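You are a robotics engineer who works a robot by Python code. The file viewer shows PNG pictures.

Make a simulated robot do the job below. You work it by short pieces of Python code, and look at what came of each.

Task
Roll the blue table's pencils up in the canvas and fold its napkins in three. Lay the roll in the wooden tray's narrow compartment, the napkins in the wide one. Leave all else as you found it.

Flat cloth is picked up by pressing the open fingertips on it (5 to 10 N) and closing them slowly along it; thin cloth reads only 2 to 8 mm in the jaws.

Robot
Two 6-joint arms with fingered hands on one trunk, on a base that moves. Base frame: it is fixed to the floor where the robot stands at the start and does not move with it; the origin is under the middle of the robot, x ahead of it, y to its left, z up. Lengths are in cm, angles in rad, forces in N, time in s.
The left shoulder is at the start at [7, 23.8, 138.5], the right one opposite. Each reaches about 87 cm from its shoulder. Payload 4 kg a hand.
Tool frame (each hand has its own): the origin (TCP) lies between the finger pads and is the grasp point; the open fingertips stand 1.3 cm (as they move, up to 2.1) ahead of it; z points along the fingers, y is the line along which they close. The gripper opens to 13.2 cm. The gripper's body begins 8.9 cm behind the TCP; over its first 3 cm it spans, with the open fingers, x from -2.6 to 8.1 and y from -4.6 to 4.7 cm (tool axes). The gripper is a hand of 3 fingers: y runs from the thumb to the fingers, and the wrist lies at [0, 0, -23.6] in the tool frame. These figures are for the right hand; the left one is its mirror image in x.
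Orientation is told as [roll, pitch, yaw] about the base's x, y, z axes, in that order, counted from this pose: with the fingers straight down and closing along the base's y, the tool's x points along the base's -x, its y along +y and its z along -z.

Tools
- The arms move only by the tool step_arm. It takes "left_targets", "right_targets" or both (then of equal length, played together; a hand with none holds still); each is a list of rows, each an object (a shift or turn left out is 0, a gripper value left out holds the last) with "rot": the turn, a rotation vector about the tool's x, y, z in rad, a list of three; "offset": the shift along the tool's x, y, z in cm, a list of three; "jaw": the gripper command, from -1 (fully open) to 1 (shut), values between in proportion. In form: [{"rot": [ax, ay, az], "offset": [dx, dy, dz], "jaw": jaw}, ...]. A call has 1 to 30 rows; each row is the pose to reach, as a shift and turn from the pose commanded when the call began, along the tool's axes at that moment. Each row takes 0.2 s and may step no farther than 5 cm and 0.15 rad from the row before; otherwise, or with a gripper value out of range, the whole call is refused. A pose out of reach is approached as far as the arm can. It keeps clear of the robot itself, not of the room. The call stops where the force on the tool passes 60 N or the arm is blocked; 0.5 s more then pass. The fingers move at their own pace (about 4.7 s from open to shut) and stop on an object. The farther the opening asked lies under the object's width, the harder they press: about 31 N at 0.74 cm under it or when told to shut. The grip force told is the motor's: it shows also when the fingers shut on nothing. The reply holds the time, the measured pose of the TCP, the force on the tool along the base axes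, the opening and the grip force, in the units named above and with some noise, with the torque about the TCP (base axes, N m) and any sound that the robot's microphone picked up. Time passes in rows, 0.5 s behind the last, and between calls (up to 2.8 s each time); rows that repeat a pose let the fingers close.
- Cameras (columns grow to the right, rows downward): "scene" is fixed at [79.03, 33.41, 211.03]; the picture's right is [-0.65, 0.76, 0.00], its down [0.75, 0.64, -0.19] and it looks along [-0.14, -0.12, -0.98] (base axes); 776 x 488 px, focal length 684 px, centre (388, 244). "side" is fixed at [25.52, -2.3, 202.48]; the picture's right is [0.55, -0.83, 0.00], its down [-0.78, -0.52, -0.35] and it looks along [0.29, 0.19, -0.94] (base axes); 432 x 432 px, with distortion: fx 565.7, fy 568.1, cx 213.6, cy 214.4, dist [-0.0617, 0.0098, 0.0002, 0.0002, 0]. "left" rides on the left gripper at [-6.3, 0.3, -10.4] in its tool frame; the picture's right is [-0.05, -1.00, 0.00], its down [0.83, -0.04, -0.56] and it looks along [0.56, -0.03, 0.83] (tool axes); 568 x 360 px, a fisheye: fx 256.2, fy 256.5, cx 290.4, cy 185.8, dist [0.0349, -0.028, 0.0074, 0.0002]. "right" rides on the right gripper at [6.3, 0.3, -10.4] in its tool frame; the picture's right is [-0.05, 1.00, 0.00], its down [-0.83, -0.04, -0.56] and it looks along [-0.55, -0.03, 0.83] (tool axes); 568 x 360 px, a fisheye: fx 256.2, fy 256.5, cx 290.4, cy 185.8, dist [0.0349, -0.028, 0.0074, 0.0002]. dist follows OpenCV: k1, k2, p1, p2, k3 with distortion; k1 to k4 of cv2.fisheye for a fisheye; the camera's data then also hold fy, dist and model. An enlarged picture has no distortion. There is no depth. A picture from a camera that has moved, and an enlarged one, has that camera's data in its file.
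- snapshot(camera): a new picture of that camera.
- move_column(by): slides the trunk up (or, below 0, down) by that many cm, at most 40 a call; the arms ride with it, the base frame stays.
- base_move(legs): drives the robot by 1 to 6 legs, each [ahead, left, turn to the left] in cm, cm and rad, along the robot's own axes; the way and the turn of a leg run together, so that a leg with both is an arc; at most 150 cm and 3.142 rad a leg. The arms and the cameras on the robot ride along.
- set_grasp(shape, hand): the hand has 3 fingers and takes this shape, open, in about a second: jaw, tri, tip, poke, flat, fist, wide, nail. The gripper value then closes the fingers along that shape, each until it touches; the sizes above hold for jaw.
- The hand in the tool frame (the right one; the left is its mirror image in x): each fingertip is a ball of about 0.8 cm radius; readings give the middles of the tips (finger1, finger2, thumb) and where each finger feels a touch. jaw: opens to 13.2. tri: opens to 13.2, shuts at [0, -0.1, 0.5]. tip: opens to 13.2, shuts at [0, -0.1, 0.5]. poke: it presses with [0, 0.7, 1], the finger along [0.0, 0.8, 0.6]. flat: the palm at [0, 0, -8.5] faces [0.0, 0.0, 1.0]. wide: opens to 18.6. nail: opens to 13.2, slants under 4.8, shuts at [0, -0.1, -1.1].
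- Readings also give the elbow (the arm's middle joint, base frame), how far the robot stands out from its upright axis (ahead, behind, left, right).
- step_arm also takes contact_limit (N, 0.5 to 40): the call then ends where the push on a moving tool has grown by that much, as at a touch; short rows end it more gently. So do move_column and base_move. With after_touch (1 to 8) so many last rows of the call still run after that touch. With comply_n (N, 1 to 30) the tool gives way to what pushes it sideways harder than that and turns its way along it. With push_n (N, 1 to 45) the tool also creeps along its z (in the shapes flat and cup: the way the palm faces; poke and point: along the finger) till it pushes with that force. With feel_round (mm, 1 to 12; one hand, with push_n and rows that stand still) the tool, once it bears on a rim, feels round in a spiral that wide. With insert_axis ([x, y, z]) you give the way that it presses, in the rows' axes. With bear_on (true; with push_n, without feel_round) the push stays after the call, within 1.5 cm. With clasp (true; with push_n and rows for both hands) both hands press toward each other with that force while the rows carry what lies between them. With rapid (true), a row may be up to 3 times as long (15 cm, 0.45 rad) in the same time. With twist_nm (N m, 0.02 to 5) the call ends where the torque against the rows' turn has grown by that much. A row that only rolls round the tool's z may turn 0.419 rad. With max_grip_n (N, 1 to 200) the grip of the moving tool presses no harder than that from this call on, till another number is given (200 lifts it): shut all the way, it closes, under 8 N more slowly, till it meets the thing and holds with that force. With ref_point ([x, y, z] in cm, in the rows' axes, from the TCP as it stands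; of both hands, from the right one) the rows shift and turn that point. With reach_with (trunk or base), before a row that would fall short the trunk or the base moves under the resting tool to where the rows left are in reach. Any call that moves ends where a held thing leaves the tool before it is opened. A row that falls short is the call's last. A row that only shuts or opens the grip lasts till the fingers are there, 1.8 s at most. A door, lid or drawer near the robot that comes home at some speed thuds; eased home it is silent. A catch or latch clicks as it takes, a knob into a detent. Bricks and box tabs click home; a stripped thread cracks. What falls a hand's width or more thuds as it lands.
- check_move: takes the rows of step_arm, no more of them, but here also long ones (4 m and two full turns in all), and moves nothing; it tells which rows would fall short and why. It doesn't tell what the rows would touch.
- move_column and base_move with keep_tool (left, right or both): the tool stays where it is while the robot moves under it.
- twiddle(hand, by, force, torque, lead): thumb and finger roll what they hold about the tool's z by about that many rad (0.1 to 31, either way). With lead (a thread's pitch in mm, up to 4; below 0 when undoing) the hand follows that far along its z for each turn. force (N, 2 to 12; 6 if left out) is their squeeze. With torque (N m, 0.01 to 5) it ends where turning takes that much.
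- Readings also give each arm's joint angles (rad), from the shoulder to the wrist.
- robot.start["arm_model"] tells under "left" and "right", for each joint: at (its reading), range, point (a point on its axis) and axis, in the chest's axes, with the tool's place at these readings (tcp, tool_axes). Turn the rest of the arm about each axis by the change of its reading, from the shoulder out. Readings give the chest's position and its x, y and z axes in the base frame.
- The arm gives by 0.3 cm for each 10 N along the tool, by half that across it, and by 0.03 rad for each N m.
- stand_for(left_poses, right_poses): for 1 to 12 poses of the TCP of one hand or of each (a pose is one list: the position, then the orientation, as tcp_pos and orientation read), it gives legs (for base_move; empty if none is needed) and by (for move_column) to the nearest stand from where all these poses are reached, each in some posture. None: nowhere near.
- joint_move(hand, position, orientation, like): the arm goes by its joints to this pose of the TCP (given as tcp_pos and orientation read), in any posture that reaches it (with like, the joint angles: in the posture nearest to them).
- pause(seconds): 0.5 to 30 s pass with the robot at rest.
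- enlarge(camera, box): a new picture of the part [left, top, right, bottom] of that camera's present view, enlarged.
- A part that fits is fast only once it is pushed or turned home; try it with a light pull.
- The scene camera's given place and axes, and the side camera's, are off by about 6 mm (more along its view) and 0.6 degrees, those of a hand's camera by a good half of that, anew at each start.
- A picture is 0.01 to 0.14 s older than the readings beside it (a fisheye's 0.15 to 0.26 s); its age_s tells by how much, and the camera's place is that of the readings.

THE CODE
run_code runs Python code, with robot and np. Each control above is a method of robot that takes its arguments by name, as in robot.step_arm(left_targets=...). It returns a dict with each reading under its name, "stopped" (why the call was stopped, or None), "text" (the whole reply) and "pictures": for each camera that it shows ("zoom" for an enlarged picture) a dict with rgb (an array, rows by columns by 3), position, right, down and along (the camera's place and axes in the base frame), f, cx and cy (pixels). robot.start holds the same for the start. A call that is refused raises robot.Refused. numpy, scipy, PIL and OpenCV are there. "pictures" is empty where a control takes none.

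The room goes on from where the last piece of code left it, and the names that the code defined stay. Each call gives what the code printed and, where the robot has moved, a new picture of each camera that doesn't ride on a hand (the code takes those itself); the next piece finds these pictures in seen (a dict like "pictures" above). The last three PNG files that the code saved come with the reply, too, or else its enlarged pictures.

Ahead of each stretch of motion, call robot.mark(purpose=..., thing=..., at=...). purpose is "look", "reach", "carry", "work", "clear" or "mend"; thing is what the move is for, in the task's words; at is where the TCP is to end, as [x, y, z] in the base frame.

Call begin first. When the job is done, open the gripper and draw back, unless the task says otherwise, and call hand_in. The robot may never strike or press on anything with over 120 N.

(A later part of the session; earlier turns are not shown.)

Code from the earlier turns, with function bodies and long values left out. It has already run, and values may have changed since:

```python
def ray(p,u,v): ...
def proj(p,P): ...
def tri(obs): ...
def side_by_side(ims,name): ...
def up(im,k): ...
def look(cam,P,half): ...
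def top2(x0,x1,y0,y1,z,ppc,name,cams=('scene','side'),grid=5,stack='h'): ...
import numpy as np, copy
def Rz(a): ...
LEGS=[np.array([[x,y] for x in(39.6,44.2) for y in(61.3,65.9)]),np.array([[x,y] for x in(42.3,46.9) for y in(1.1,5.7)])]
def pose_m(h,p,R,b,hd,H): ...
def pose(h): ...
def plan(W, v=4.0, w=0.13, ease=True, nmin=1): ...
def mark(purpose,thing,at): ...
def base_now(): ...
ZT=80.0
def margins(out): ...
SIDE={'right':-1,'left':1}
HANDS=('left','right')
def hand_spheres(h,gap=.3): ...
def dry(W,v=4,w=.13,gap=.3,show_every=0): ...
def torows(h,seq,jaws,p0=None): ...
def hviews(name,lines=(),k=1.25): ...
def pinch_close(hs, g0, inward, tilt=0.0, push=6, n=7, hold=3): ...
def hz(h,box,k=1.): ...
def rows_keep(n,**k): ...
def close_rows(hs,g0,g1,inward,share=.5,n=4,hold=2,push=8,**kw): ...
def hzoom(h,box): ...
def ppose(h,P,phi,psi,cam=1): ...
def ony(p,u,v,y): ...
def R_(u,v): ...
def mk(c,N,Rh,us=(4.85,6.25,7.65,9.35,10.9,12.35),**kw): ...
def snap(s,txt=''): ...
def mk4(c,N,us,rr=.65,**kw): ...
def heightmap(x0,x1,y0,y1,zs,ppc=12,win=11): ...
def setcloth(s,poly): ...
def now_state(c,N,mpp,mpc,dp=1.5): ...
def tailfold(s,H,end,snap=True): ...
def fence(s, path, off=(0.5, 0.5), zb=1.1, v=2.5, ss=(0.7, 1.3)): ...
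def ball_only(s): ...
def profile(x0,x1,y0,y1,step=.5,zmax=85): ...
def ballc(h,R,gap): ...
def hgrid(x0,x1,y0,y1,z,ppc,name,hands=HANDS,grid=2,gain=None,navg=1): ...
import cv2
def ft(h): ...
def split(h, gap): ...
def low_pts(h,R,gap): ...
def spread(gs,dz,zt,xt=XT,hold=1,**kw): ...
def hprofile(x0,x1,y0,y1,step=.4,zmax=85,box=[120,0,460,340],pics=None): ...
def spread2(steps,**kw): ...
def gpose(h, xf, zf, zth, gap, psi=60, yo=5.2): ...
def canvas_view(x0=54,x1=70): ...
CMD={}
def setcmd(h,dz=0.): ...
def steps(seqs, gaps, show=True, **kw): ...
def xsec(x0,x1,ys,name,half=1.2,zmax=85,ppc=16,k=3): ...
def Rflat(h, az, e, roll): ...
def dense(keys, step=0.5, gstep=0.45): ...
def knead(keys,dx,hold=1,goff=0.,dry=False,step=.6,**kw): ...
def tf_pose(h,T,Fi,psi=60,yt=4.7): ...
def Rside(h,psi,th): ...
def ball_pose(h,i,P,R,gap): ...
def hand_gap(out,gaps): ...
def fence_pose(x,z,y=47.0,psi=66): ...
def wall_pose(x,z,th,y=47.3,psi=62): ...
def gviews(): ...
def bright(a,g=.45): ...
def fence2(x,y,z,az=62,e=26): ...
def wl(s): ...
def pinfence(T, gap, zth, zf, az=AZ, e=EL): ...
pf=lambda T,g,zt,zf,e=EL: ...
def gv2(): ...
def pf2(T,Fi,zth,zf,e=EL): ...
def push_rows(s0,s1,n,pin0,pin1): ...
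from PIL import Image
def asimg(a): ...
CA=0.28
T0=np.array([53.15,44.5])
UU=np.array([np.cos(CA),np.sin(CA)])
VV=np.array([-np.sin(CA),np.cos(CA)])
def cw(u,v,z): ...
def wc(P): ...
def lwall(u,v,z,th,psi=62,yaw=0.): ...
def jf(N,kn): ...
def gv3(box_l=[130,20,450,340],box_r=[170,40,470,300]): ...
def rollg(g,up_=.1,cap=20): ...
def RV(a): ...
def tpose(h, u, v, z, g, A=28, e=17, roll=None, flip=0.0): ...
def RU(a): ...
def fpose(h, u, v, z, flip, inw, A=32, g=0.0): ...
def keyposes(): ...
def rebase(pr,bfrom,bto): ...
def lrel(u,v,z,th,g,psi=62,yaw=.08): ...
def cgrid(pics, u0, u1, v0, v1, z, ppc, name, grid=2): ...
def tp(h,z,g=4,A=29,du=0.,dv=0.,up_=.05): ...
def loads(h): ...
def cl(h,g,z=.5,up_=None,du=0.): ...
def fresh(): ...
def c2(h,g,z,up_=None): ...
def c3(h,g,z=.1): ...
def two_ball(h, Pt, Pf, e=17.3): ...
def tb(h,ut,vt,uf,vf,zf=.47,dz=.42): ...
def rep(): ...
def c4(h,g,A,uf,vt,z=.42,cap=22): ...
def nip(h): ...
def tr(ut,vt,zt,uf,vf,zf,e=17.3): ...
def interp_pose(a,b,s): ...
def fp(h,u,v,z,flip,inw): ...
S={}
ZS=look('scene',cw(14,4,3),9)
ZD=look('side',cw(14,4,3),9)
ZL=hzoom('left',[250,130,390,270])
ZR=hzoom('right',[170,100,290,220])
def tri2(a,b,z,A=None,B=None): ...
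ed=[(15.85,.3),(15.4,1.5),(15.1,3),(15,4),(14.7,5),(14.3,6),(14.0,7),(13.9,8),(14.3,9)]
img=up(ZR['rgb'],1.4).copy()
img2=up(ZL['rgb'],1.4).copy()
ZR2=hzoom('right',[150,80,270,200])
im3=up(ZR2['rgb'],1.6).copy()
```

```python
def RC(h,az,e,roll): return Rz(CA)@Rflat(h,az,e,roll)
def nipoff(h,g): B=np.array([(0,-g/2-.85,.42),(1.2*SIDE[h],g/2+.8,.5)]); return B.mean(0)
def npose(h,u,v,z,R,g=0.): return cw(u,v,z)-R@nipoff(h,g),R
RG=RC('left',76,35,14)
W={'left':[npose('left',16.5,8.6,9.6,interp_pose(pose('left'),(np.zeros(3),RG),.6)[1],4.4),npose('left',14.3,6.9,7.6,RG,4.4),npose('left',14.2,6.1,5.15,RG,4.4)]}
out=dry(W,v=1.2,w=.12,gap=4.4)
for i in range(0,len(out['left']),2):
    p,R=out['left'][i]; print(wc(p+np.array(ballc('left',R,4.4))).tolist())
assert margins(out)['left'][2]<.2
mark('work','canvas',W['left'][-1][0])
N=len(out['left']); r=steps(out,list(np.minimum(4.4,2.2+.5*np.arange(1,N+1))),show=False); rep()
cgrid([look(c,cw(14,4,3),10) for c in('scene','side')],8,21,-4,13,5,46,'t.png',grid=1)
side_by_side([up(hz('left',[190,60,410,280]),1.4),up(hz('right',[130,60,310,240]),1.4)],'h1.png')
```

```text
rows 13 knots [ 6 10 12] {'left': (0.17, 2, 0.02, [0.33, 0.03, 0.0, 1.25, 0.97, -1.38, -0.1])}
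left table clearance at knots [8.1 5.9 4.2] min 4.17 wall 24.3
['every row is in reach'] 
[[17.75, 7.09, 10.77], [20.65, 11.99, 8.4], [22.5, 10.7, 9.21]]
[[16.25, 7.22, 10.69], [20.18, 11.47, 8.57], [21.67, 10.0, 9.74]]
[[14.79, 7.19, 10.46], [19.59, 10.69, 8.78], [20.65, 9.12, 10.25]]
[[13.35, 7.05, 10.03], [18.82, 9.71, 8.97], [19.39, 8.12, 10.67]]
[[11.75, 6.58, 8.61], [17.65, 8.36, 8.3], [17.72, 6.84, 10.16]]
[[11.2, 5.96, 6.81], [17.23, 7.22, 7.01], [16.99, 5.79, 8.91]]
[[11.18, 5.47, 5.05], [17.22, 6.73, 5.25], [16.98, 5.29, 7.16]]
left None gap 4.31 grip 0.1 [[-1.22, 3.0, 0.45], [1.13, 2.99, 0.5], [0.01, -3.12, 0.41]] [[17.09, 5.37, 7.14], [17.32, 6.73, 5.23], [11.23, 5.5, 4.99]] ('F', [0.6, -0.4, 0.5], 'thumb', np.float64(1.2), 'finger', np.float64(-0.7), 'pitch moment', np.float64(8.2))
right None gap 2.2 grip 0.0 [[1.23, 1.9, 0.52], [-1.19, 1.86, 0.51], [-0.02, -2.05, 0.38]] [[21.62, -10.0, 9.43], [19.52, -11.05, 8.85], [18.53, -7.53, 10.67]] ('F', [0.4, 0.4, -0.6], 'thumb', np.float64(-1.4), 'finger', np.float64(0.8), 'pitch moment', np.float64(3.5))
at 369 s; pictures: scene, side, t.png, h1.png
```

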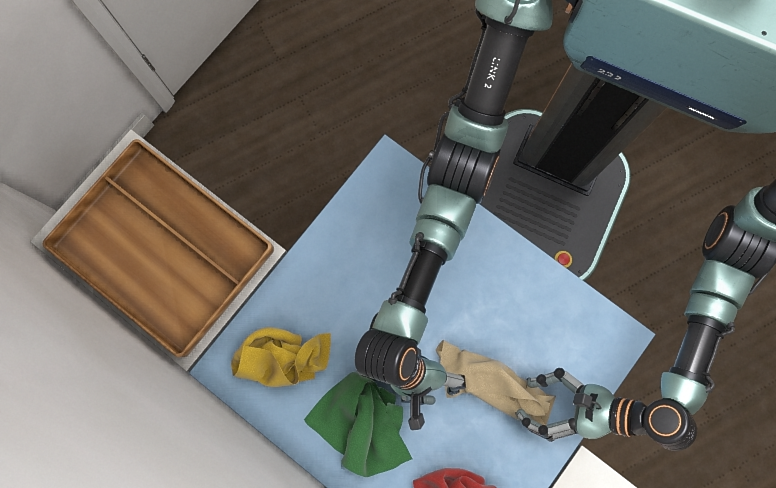

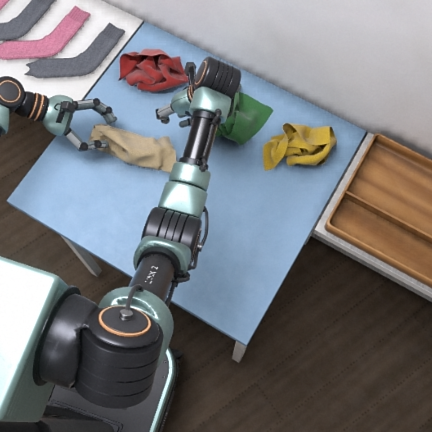

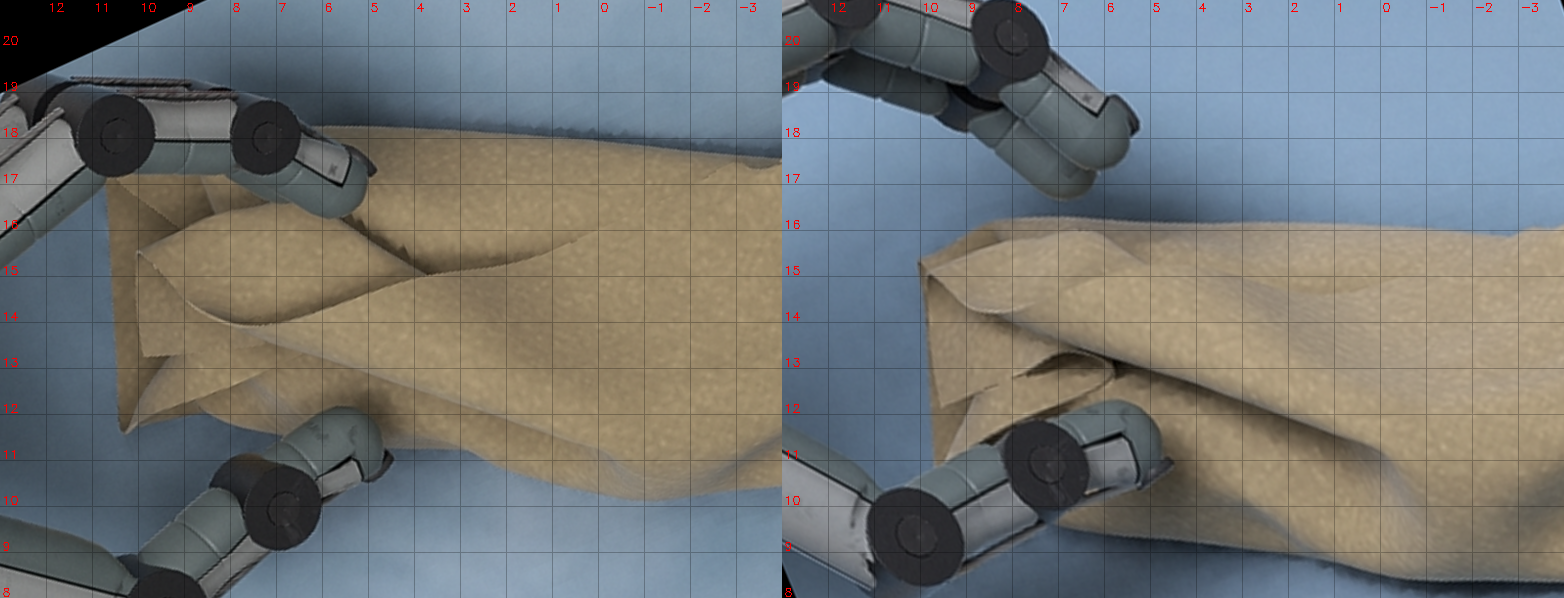

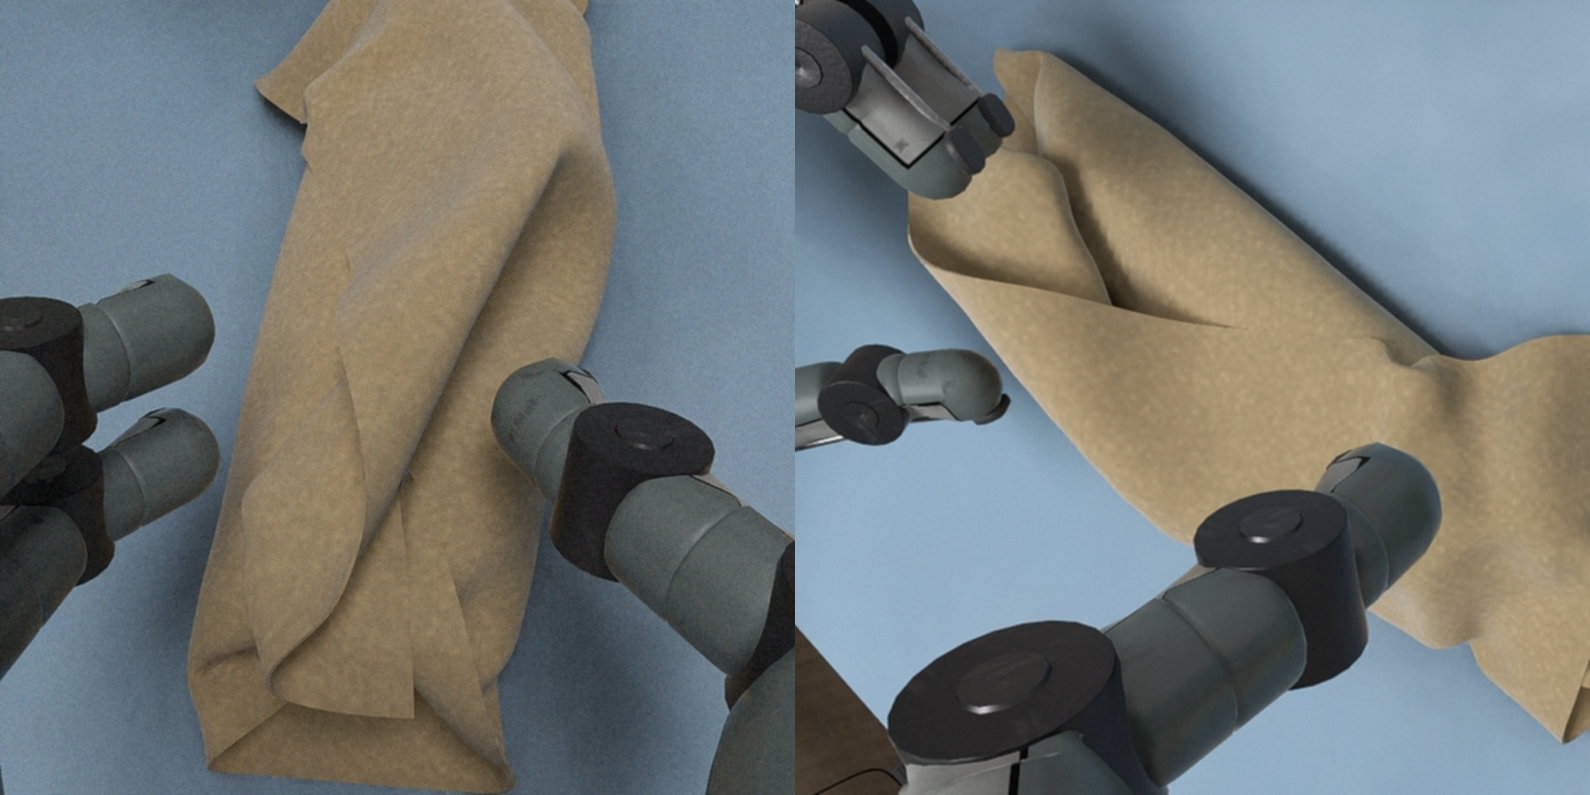

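```python
K=[(3.85,16,5.1),(3.3,18,5.05),(2.75,21,5.0),(2.2,25,5.0),(1.65,29,5.0),(1.25,33,5.0),(0,36,5.02),(0,39,5.05),(0,40,5.05),(0,40,5.05),(0,40,5.05),(0,40,5.05)]
seq=[npose('left',14.25,6.1,z,RC('left',76,35,ro),g) for g,ro,z in K]; print(margins({'left':seq}))
r=steps({'left':seq},[k[0] for k in K],show=False); rep()
side_by_side([up(hz('left',[190,60,410,280]),1.4),up(hz('right',[130,60,310,240]),1.4)],'h1.png')
```

```text
{'left': (0.19, 7, 0.01, [0.32, 0.03, 0.0, 1.25, 0.97, -1.37, -0.56])}
left None gap 0.0 grip 30.6 [[-1.18, 0.37, 0.63], [1.1, 0.35, 0.51], [-0.01, -0.46, 0.45]] [[13.8, 4.85, 6.23], [14.94, 6.28, 4.85], [13.68, 5.82, 5.16]] ('F', [-0.6, -1.2, 1.1], 'thumb', np.float64(-4.4), 'finger', np.float64(5.5), 'pitch moment', np.float64(13.4))
right None gap 2.2 grip 0.1 [[1.23, 1.9, 0.52], [-1.19, 1.86, 0.51], [-0.02, -2.05, 0.38]] [[21.61, -10.0, 9.43], [19.51, -11.05, 8.85], [18.52, -7.53, 10.67]] ('F', [0.6, 0.3, -0.7], 'thumb', np.float64(-0.4), 'finger', np.float64(-0.3), 'pitch moment', np.float64(3.2))
at 372 s; pictures: scene, side, h1.png
```

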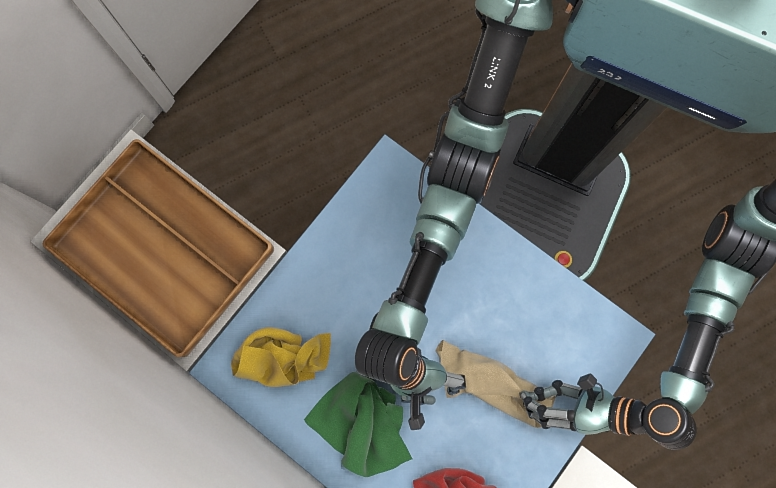

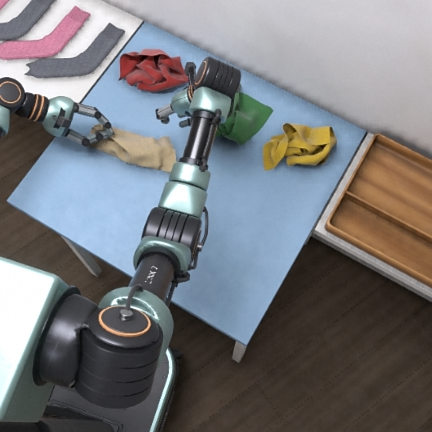

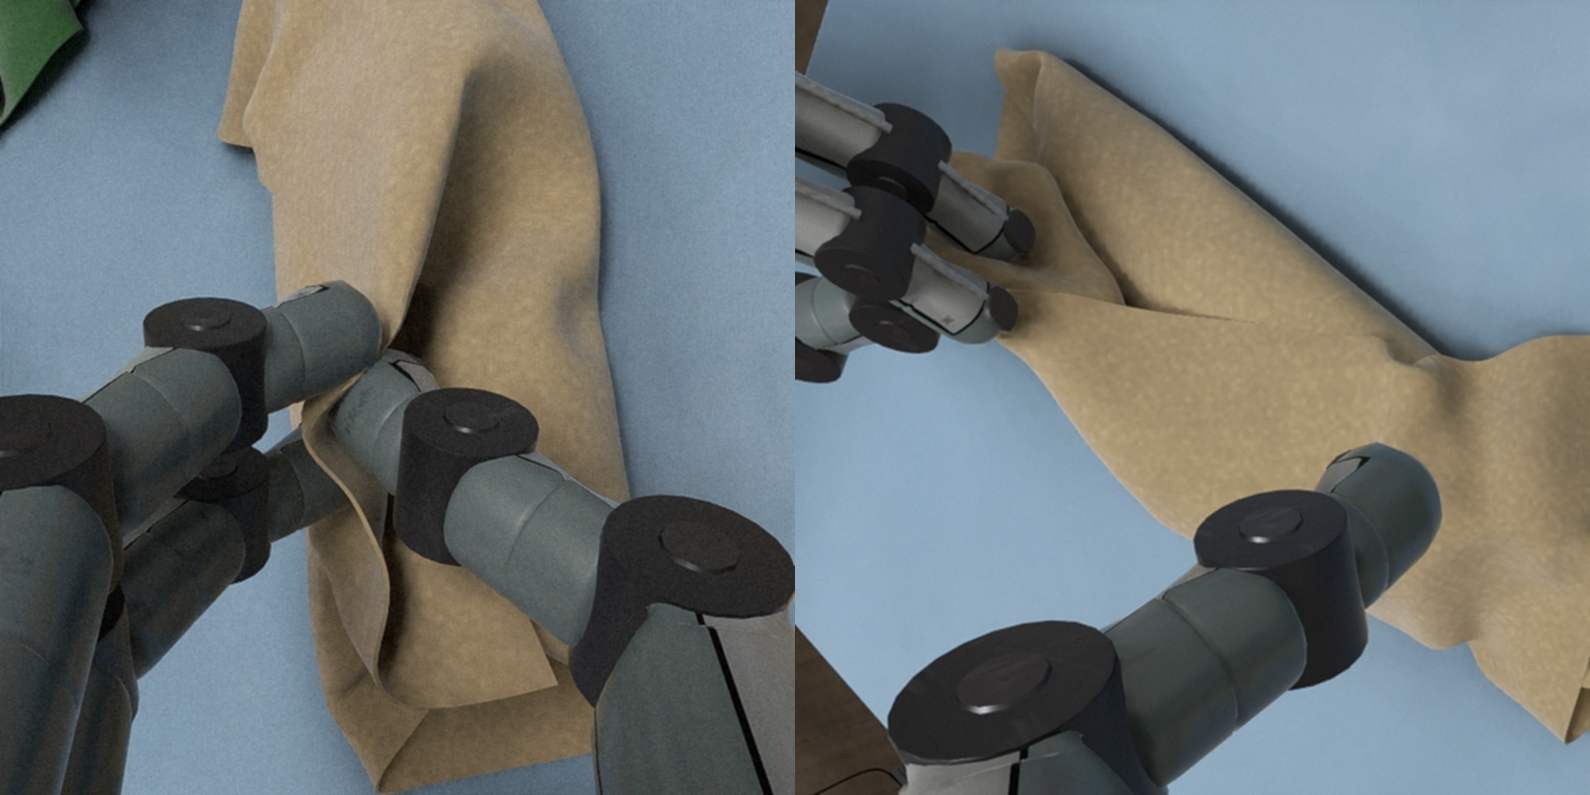

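```python
NL=np.array([.55,-.05,.48])
def lp(u,v,z,roll,az=76,e=35): R=RC('left',az,e,roll); return cw(u,v,z)-R@NL,R
print(wc(CMD['left'][0]+CMD['left'][1]@NL))
W={'left':[lp(15.5,5.85,5.45,15),lp(16.8,5.6,5.3,-14,74,36),lp(18.0,5.3,4.7,-40,72,38)]}
out,kn=plan({'left':[CMD['left']]+W['left']},v=.5,w=.11); print(len(out['left']),margins(out))
p,R=out['left'][-1]; print(wc(p+hand_spheres('left',-.8)[:12,:3]@R.T).tolist())
assert margins(out)['left'][2]<.2
r=steps(out,[None]*len(out['left']),show=False); rep()
cgrid([look(c,cw(14,0,2),17) for c in('scene','side')],7,23,-14,14,2.5,28,'t.png',grid=2)
side_by_side([up(hz('left',[170,40,450,320]),1.4),up(hz('right',[130,60,370,300]),1.4)],'h1.png')
```

```text
[[14.21  6.06  5.06]]
15 {'left': (0.18, 14, 0.01, [0.45, -0.01, 0.0, 1.08, 0.88, -1.29, 0.87])}
[[17.76, 5.69, 4.09], [18.09, 5.28, 3.5], [18.04, 7.67, 4.56], [18.8, 11.33, 5.12], [19.57, 5.09, 5.54], [19.91, 4.68, 4.95], [19.86, 7.07, 6.01], [20.62, 10.73, 6.57], [18.24, 4.96, 5.17], [18.27, 4.25, 4.84], [17.13, 5.53, 6.8], [14.95, 6.22, 9.81]]
left None gap 0.0 grip 31.3 [[-1.18, 0.37, 0.63], [1.18, 0.06, 0.5], [-0.05, -0.17, 0.27]] [[19.7, 5.04, 5.38], [17.69, 5.53, 4.2], [18.43, 5.26, 5.2]] ('F', [0.0, -0.5, 0.1], 'thumb', np.float64(-0.2), 'finger', np.float64(0.3), 'pitch moment', np.float64(-2.7))
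right None gap 2.2 grip 0.0 [[1.23, 1.9, 0.52], [-1.19, 1.86, 0.51], [-0.02, -2.05, 0.38]] [[21.61, -10.0, 9.43], [19.51, -11.05, 8.85], [18.52, -7.53, 10.67]] ('F', [0.4, 0.5, -0.7], 'thumb', np.float64(-1.9), 'finger', np.float64(1.2), 'pitch moment', np.float64(3.7))
at 379 s; pictures: scene, side, t.png, h1.png
```

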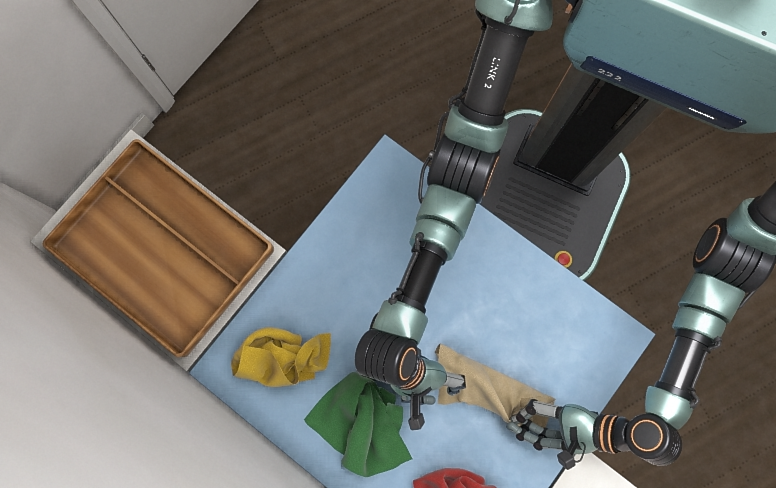

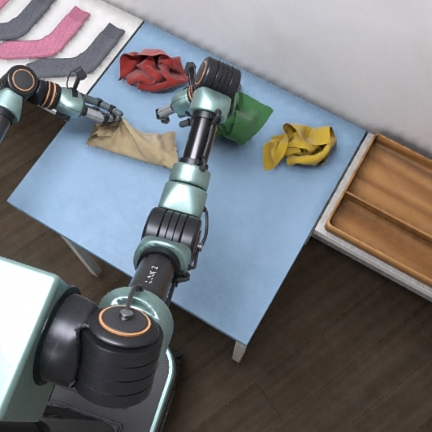

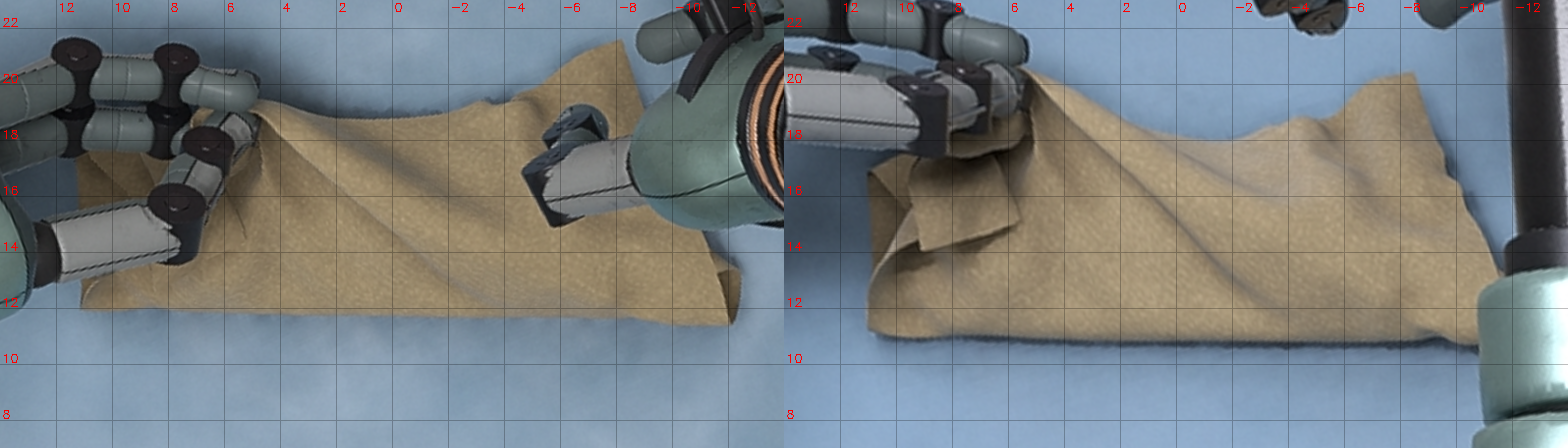

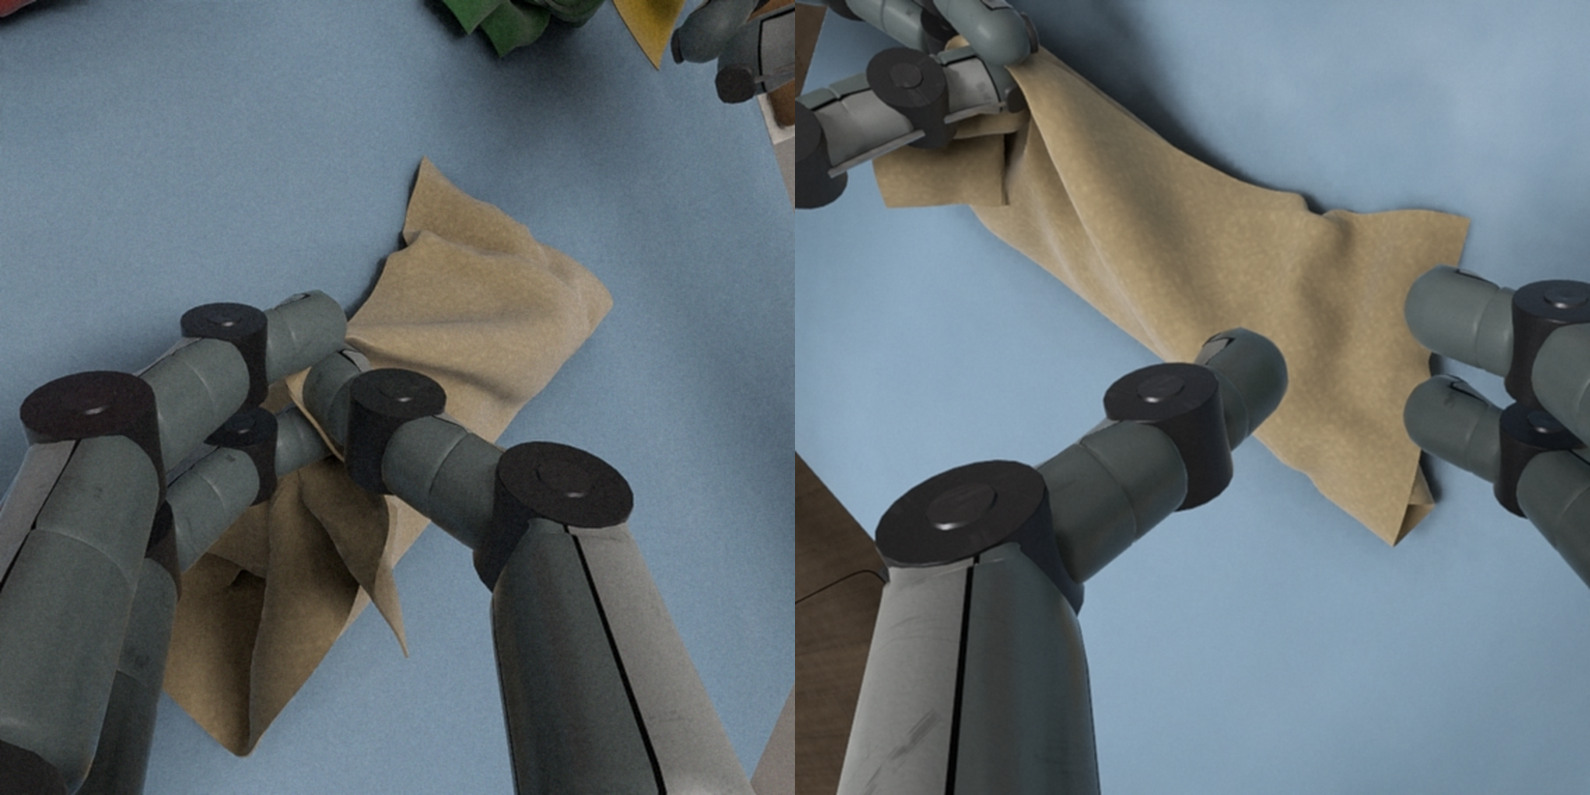

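```python
ZS=look('scene',cw(15,0,2),13); ZD=look('side',cw(15,0,2),13)
def csec(v0s,u0=9,u1=23,zs=np.arange(0,6.6,.15),A=None,B=None,win=9):
    A=A or ZS; B=B or ZD; ppc=14; us=np.arange(u0,u1,1/ppc); res={}
    def g(p,vs,z):
        U_,V_=np.meshgrid(us,vs,indexing='ij'); P=np.c_[T0+U_.reshape(-1,1)*UU+V_.reshape(-1,1)*VV,np.full(U_.size,ZT+z)]
        q=proj(p,P).reshape(*U_.shape,2).astype(np.float32); im=cv2.cvtColor(cv2.remap(p['rgb'],q[...,0],q[...,1],cv2.INTER_CUBIC),cv2.COLOR_RGB2GRAY).astype(np.float32)
        return cv2.GaussianBlur(im,(0,0),.7)-cv2.GaussianBlur(im,(0,0),2.5)
    for v0 in v0s:
        vs=np.arange(v0-1.2,v0+1.2,1/ppc); S=[]
        for z in zs:
            a,b=g(A,vs,z),g(B,vs,z); bl=lambda M:cv2.GaussianBlur(M.sum(1)[:,None],(1,0),sigmaX=.1,sigmaY=win/2)[:,0]
            S.append(bl(a*b)/np.sqrt(bl(a*a)*bl(b*b)+1e-3))
        res[v0]=np.array(S)
    ims=[cv2.resize(np.clip((S[::-1]+.1)*330,0,255).astype(np.uint8),(int((u1-u0)*36),int((zs[-1]-zs[0])*36))) for S in res.values()]
    ims=[cv2.cvtColor(i,cv2.COLOR_GRAY2RGB) for i in ims]
    for i,v0 in zip(ims,v0s):
        for u in range(u0,u1,2): cv2.putText(i,str(u),(int((u-u0)*36),i.shape[0]-3),0,.4,(255,255,0),1); cv2.line(i,(int((u-u0)*36),i.shape[0]-20),(int((u-u0)*36),i.shape[0]),(255,255,0),1)
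        for z in range(1,7): cv2.line(i,(0,i.shape[0]-z*36),(12,i.shape[0]-z*36),(255,255,0),1)
        cv2.putText(i,'v=%g'%v0,(20,15),0,.5,(255,0,0),1)
    Image.fromarray(np.vstack([np.hstack(ims[k:k+3]) for k in range(0,len(ims),3)])).save('a.png')
csec([3,1,-1,-3,-5,-7])
side_by_side([up(bright(hz('left',[200,190,340,330]),.6),1.4),up(bright(hz('right',[130,50,250,170]),.8),1.4)],'h1.png')
```

```text
at 382 s; pictures: a.png, h1.png
```

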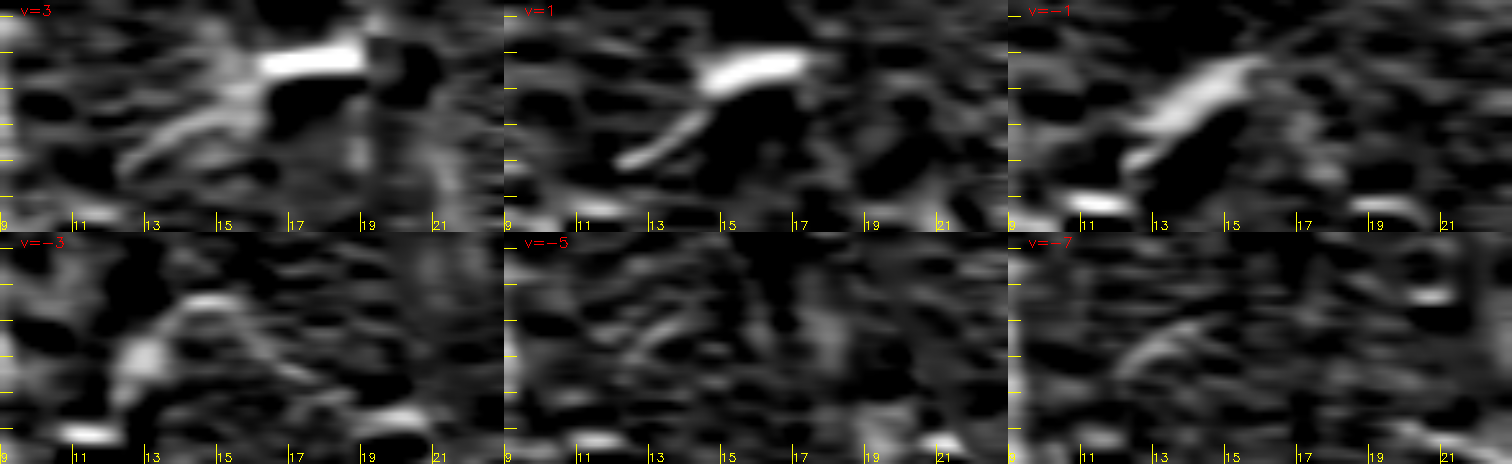

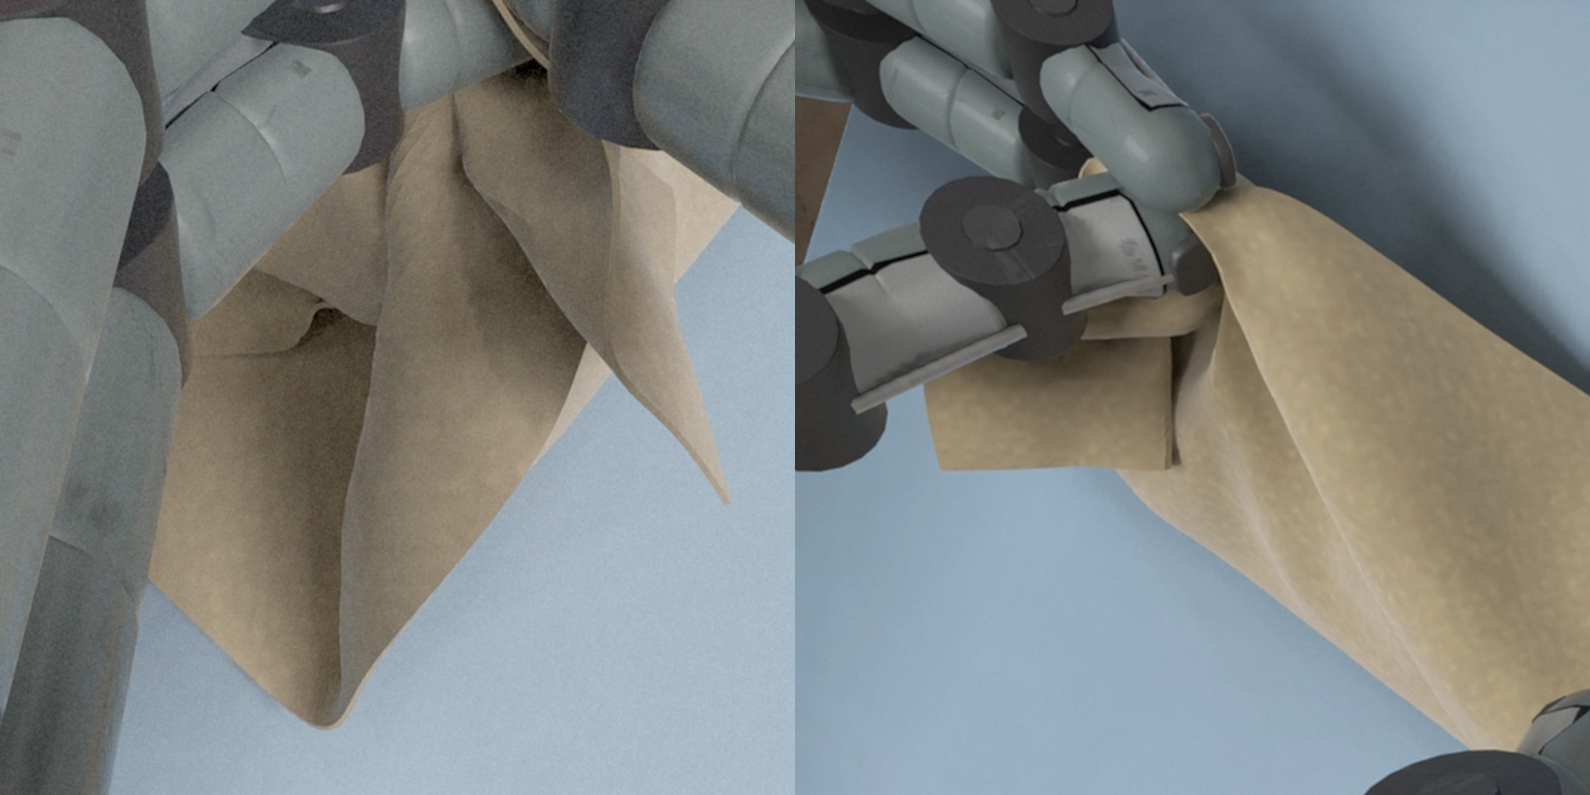

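```python
NL=np.array([-.6,.1,.45]); print(wc(CMD['left'][0]+CMD['left'][1]@NL))
W={'left':[lp(19.9,5.0,4.2,-54,76,41),lp(20.35,4.9,3.1,-66,80,44),lp(20.4,4.9,2.3,-75,82,45)]}
out,kn=plan({'left':[CMD['left']]+W['left']},v=.35,w=.08); print(len(out['left']),margins(out))
for p,R in W['left']: print(wc(p+hand_spheres('left',-.8)[:12,:3]@R.T)[[0,1,2,3,4,5,8]].tolist())
assert margins(out)['left'][2]<.2
r=steps(out,[None]*len(out['left']),show=False); rep()
cgrid([look(c,cw(15,0,2),17) for c in('scene','side')],8,24,-14,14,1.5,28,'t.png',grid=2)
side_by_side([up(hz('left',[170,40,450,320]),1.4),up(hz('right',[130,40,390,300]),1.4)],'h1.png')
```

```text
[[18.95  5.13  5.34]]
11 {'left': (0.18, 0, 0.02, [0.68, -0.03, 0.0, 0.68, 0.78, -1.3, 1.28])}
[[18.44, 5.45, 3.22], [18.69, 5.06, 2.57], [18.64, 7.45, 3.63], [19.18, 11.16, 4.05], [20.55, 5.02, 4.28], [20.79, 4.64, 3.64], [19.18, 4.77, 4.18]]
[[18.72, 5.25, 2.37], [18.89, 4.9, 1.69], [18.84, 7.26, 2.8], [19.18, 11.0, 3.22], [21.0, 4.97, 3.08], [21.16, 4.61, 2.39], [19.66, 4.62, 3.19]]
[[18.68, 5.13, 1.76], [18.79, 4.78, 1.06], [18.7, 7.14, 2.18], [18.8, 10.89, 2.58], [21.03, 5.02, 2.2], [21.15, 4.67, 1.5], [19.74, 4.57, 2.46]]
left None gap 0.0 grip 31.5 [[-1.21, 0.34, 0.7], [1.21, 0.02, 0.38], [0.06, -0.07, 0.32]] [[21.2, 4.86, 2.04], [18.74, 4.98, 2.03], [19.84, 4.9, 2.35]] ('F', [0.3, -0.6, 0.6], 'thumb', np.float64(4.1), 'finger', np.float64(-3.5), 'pitch moment', np.float64(-10.3))
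right None gap 2.2 grip 0.1 [[1.23, 1.9, 0.52], [-1.19, 1.86, 0.51], [-0.02, -2.05, 0.38]] [[21.62, -10.01, 9.42], [19.51, -11.06, 8.84], [18.52, -7.54, 10.66]] ('F', [0.4, 0.2, -0.7], 'thumb', np.float64(-0.5), 'finger', np.float64(-0.2), 'pitch moment', np.float64(5.7))
at 386 s; pictures: scene, side, t.png, h1.png
```

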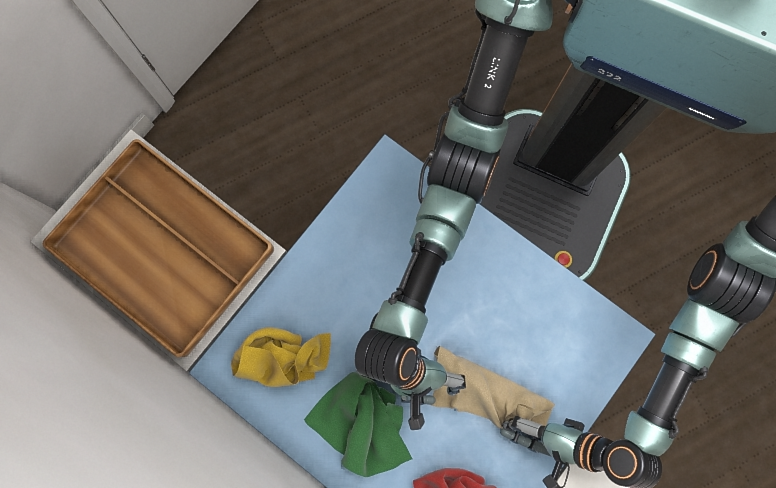

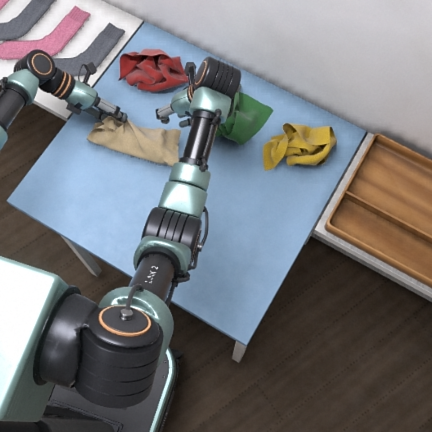

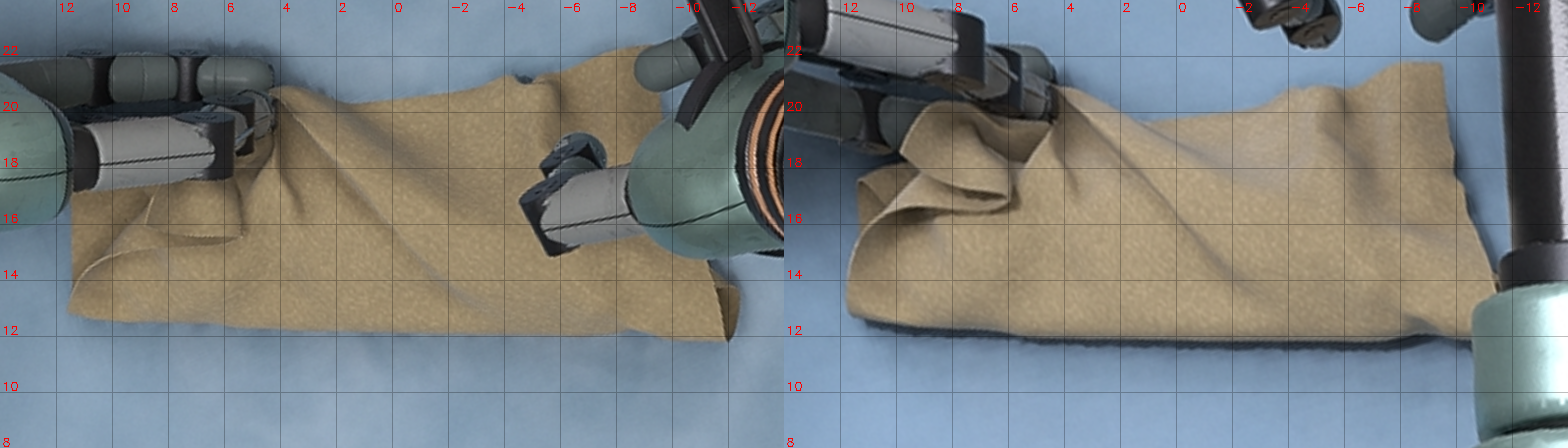

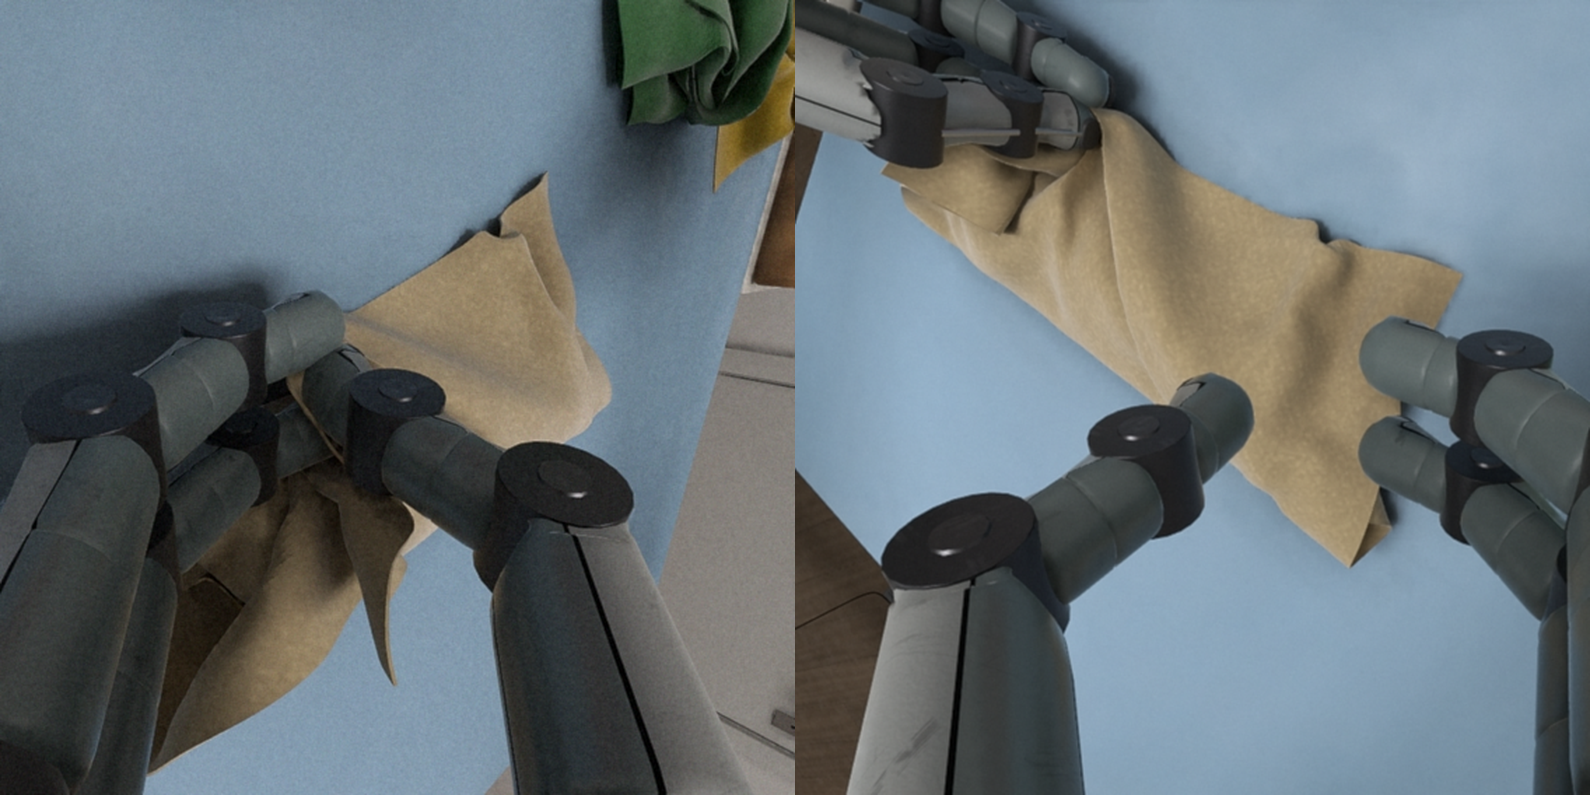

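```python
ZS=look('scene',cw(16,0,2),13); ZD=look('side',cw(16,0,2),13)
csec([3,1.5,0,-1.5,-3,-6.5],u0=10,u1=24)
side_by_side([up(bright(hz('left',[190,200,310,320]),.5),1.4),up(bright(hz('right',[290,160,390,260]),.6),1.4)],'h1.png')
cgrid([ZS,ZD],10,24,-14,14,.3,28,'t.png',grid=1)
```

```text
at 386 s; pictures: a.png, h1.png, t.png
```

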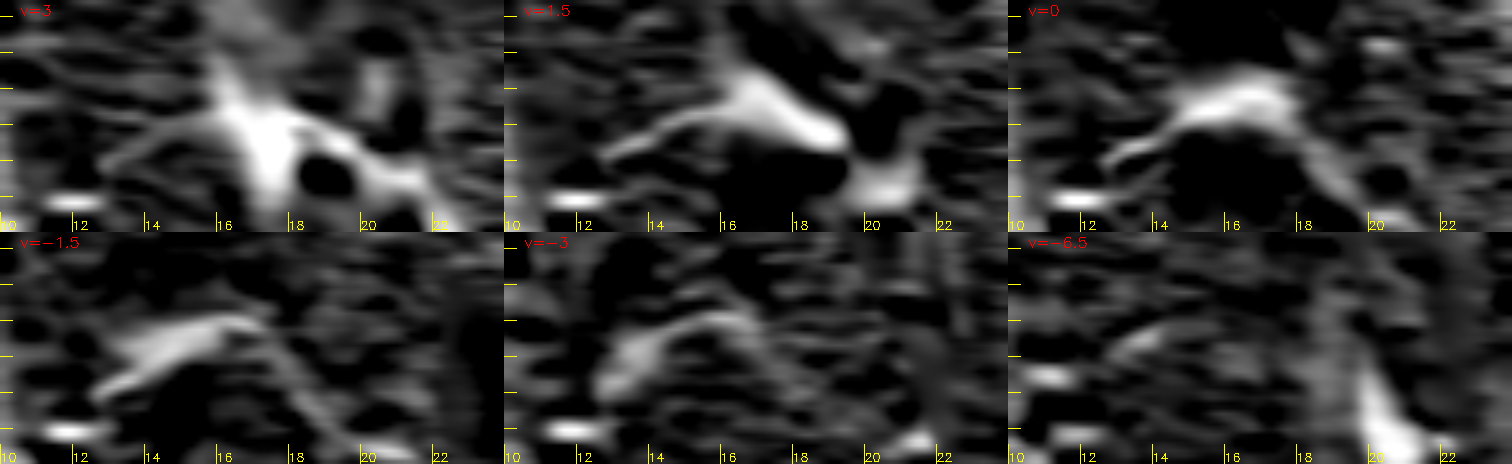

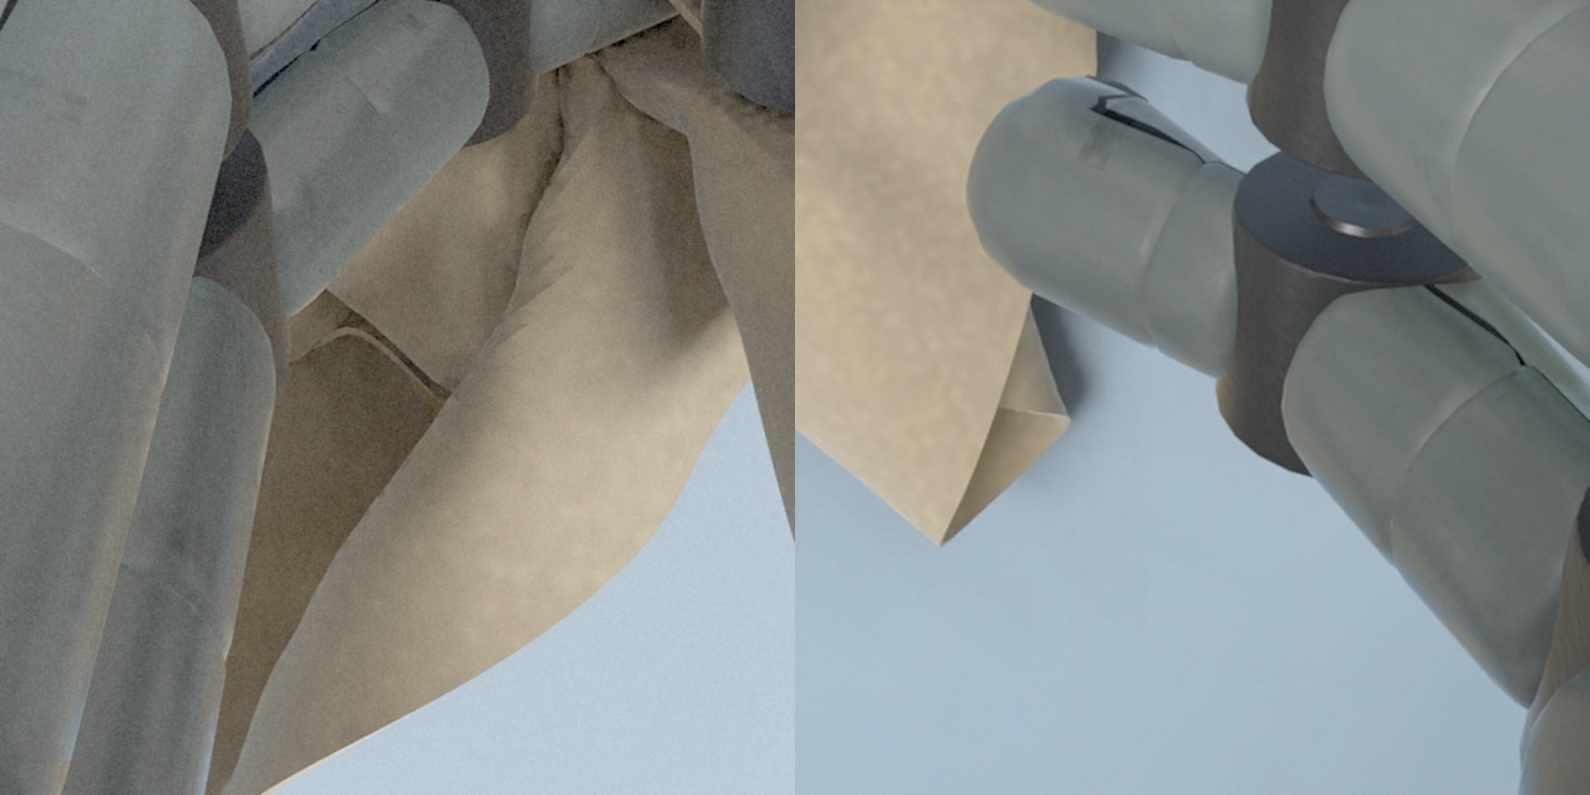

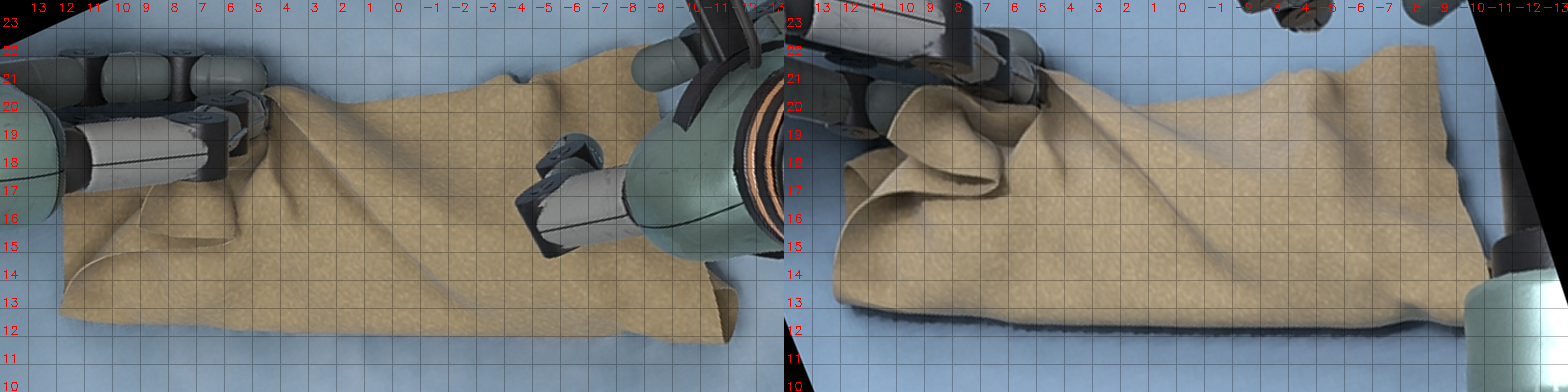

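```python
def rgrip(uf,v,zm,g,psi,th):
    # middle between the two finger balls at (uf,v,zm)
    R=Rz(CA)@Rside('right',psi,th); return cw(uf,v,zm)-R@np.array([0,g/2+.8,.5]),R
b=base_now()
for psi in(20,25,30,35):
    print(psi,[round(pose_m('right',*rgrip(uf,.4,zm,g,psi,4),b[:2],b[2],131.5),2) for uf,zm,g in((19.3,6,7),(18.8,1.8,7),(18.7,1.8,4),(18.7,12,4))])
print(LEGS)
top2(70,106,-38,6,84,17,'t.png',grid=2)
```

```text
20 [np.float64(-0.08), np.float64(-0.07), np.float64(-0.04), np.float64(-0.08)]
25 [np.float64(-0.05), np.float64(-0.04), np.float64(-0.01), np.float64(-0.05)]
30 [np.float64(-0.01), np.float64(-0.0), np.float64(0.02), np.float64(-0.01)]
35 [np.float64(0.02), np.float64(0.03), np.float64(0.06), np.float64(0.02)]
[array([[39.6, 61.3],
       [39.6, 65.9],
       [44.2, 61.3],
       [44.2, 65.9]]), array([[42.3,  1.1],
       [42.3,  5.7],
       [46.9,  1.1],
       [46.9,  5.7]])]
at 386 s; pictures: t.png
```

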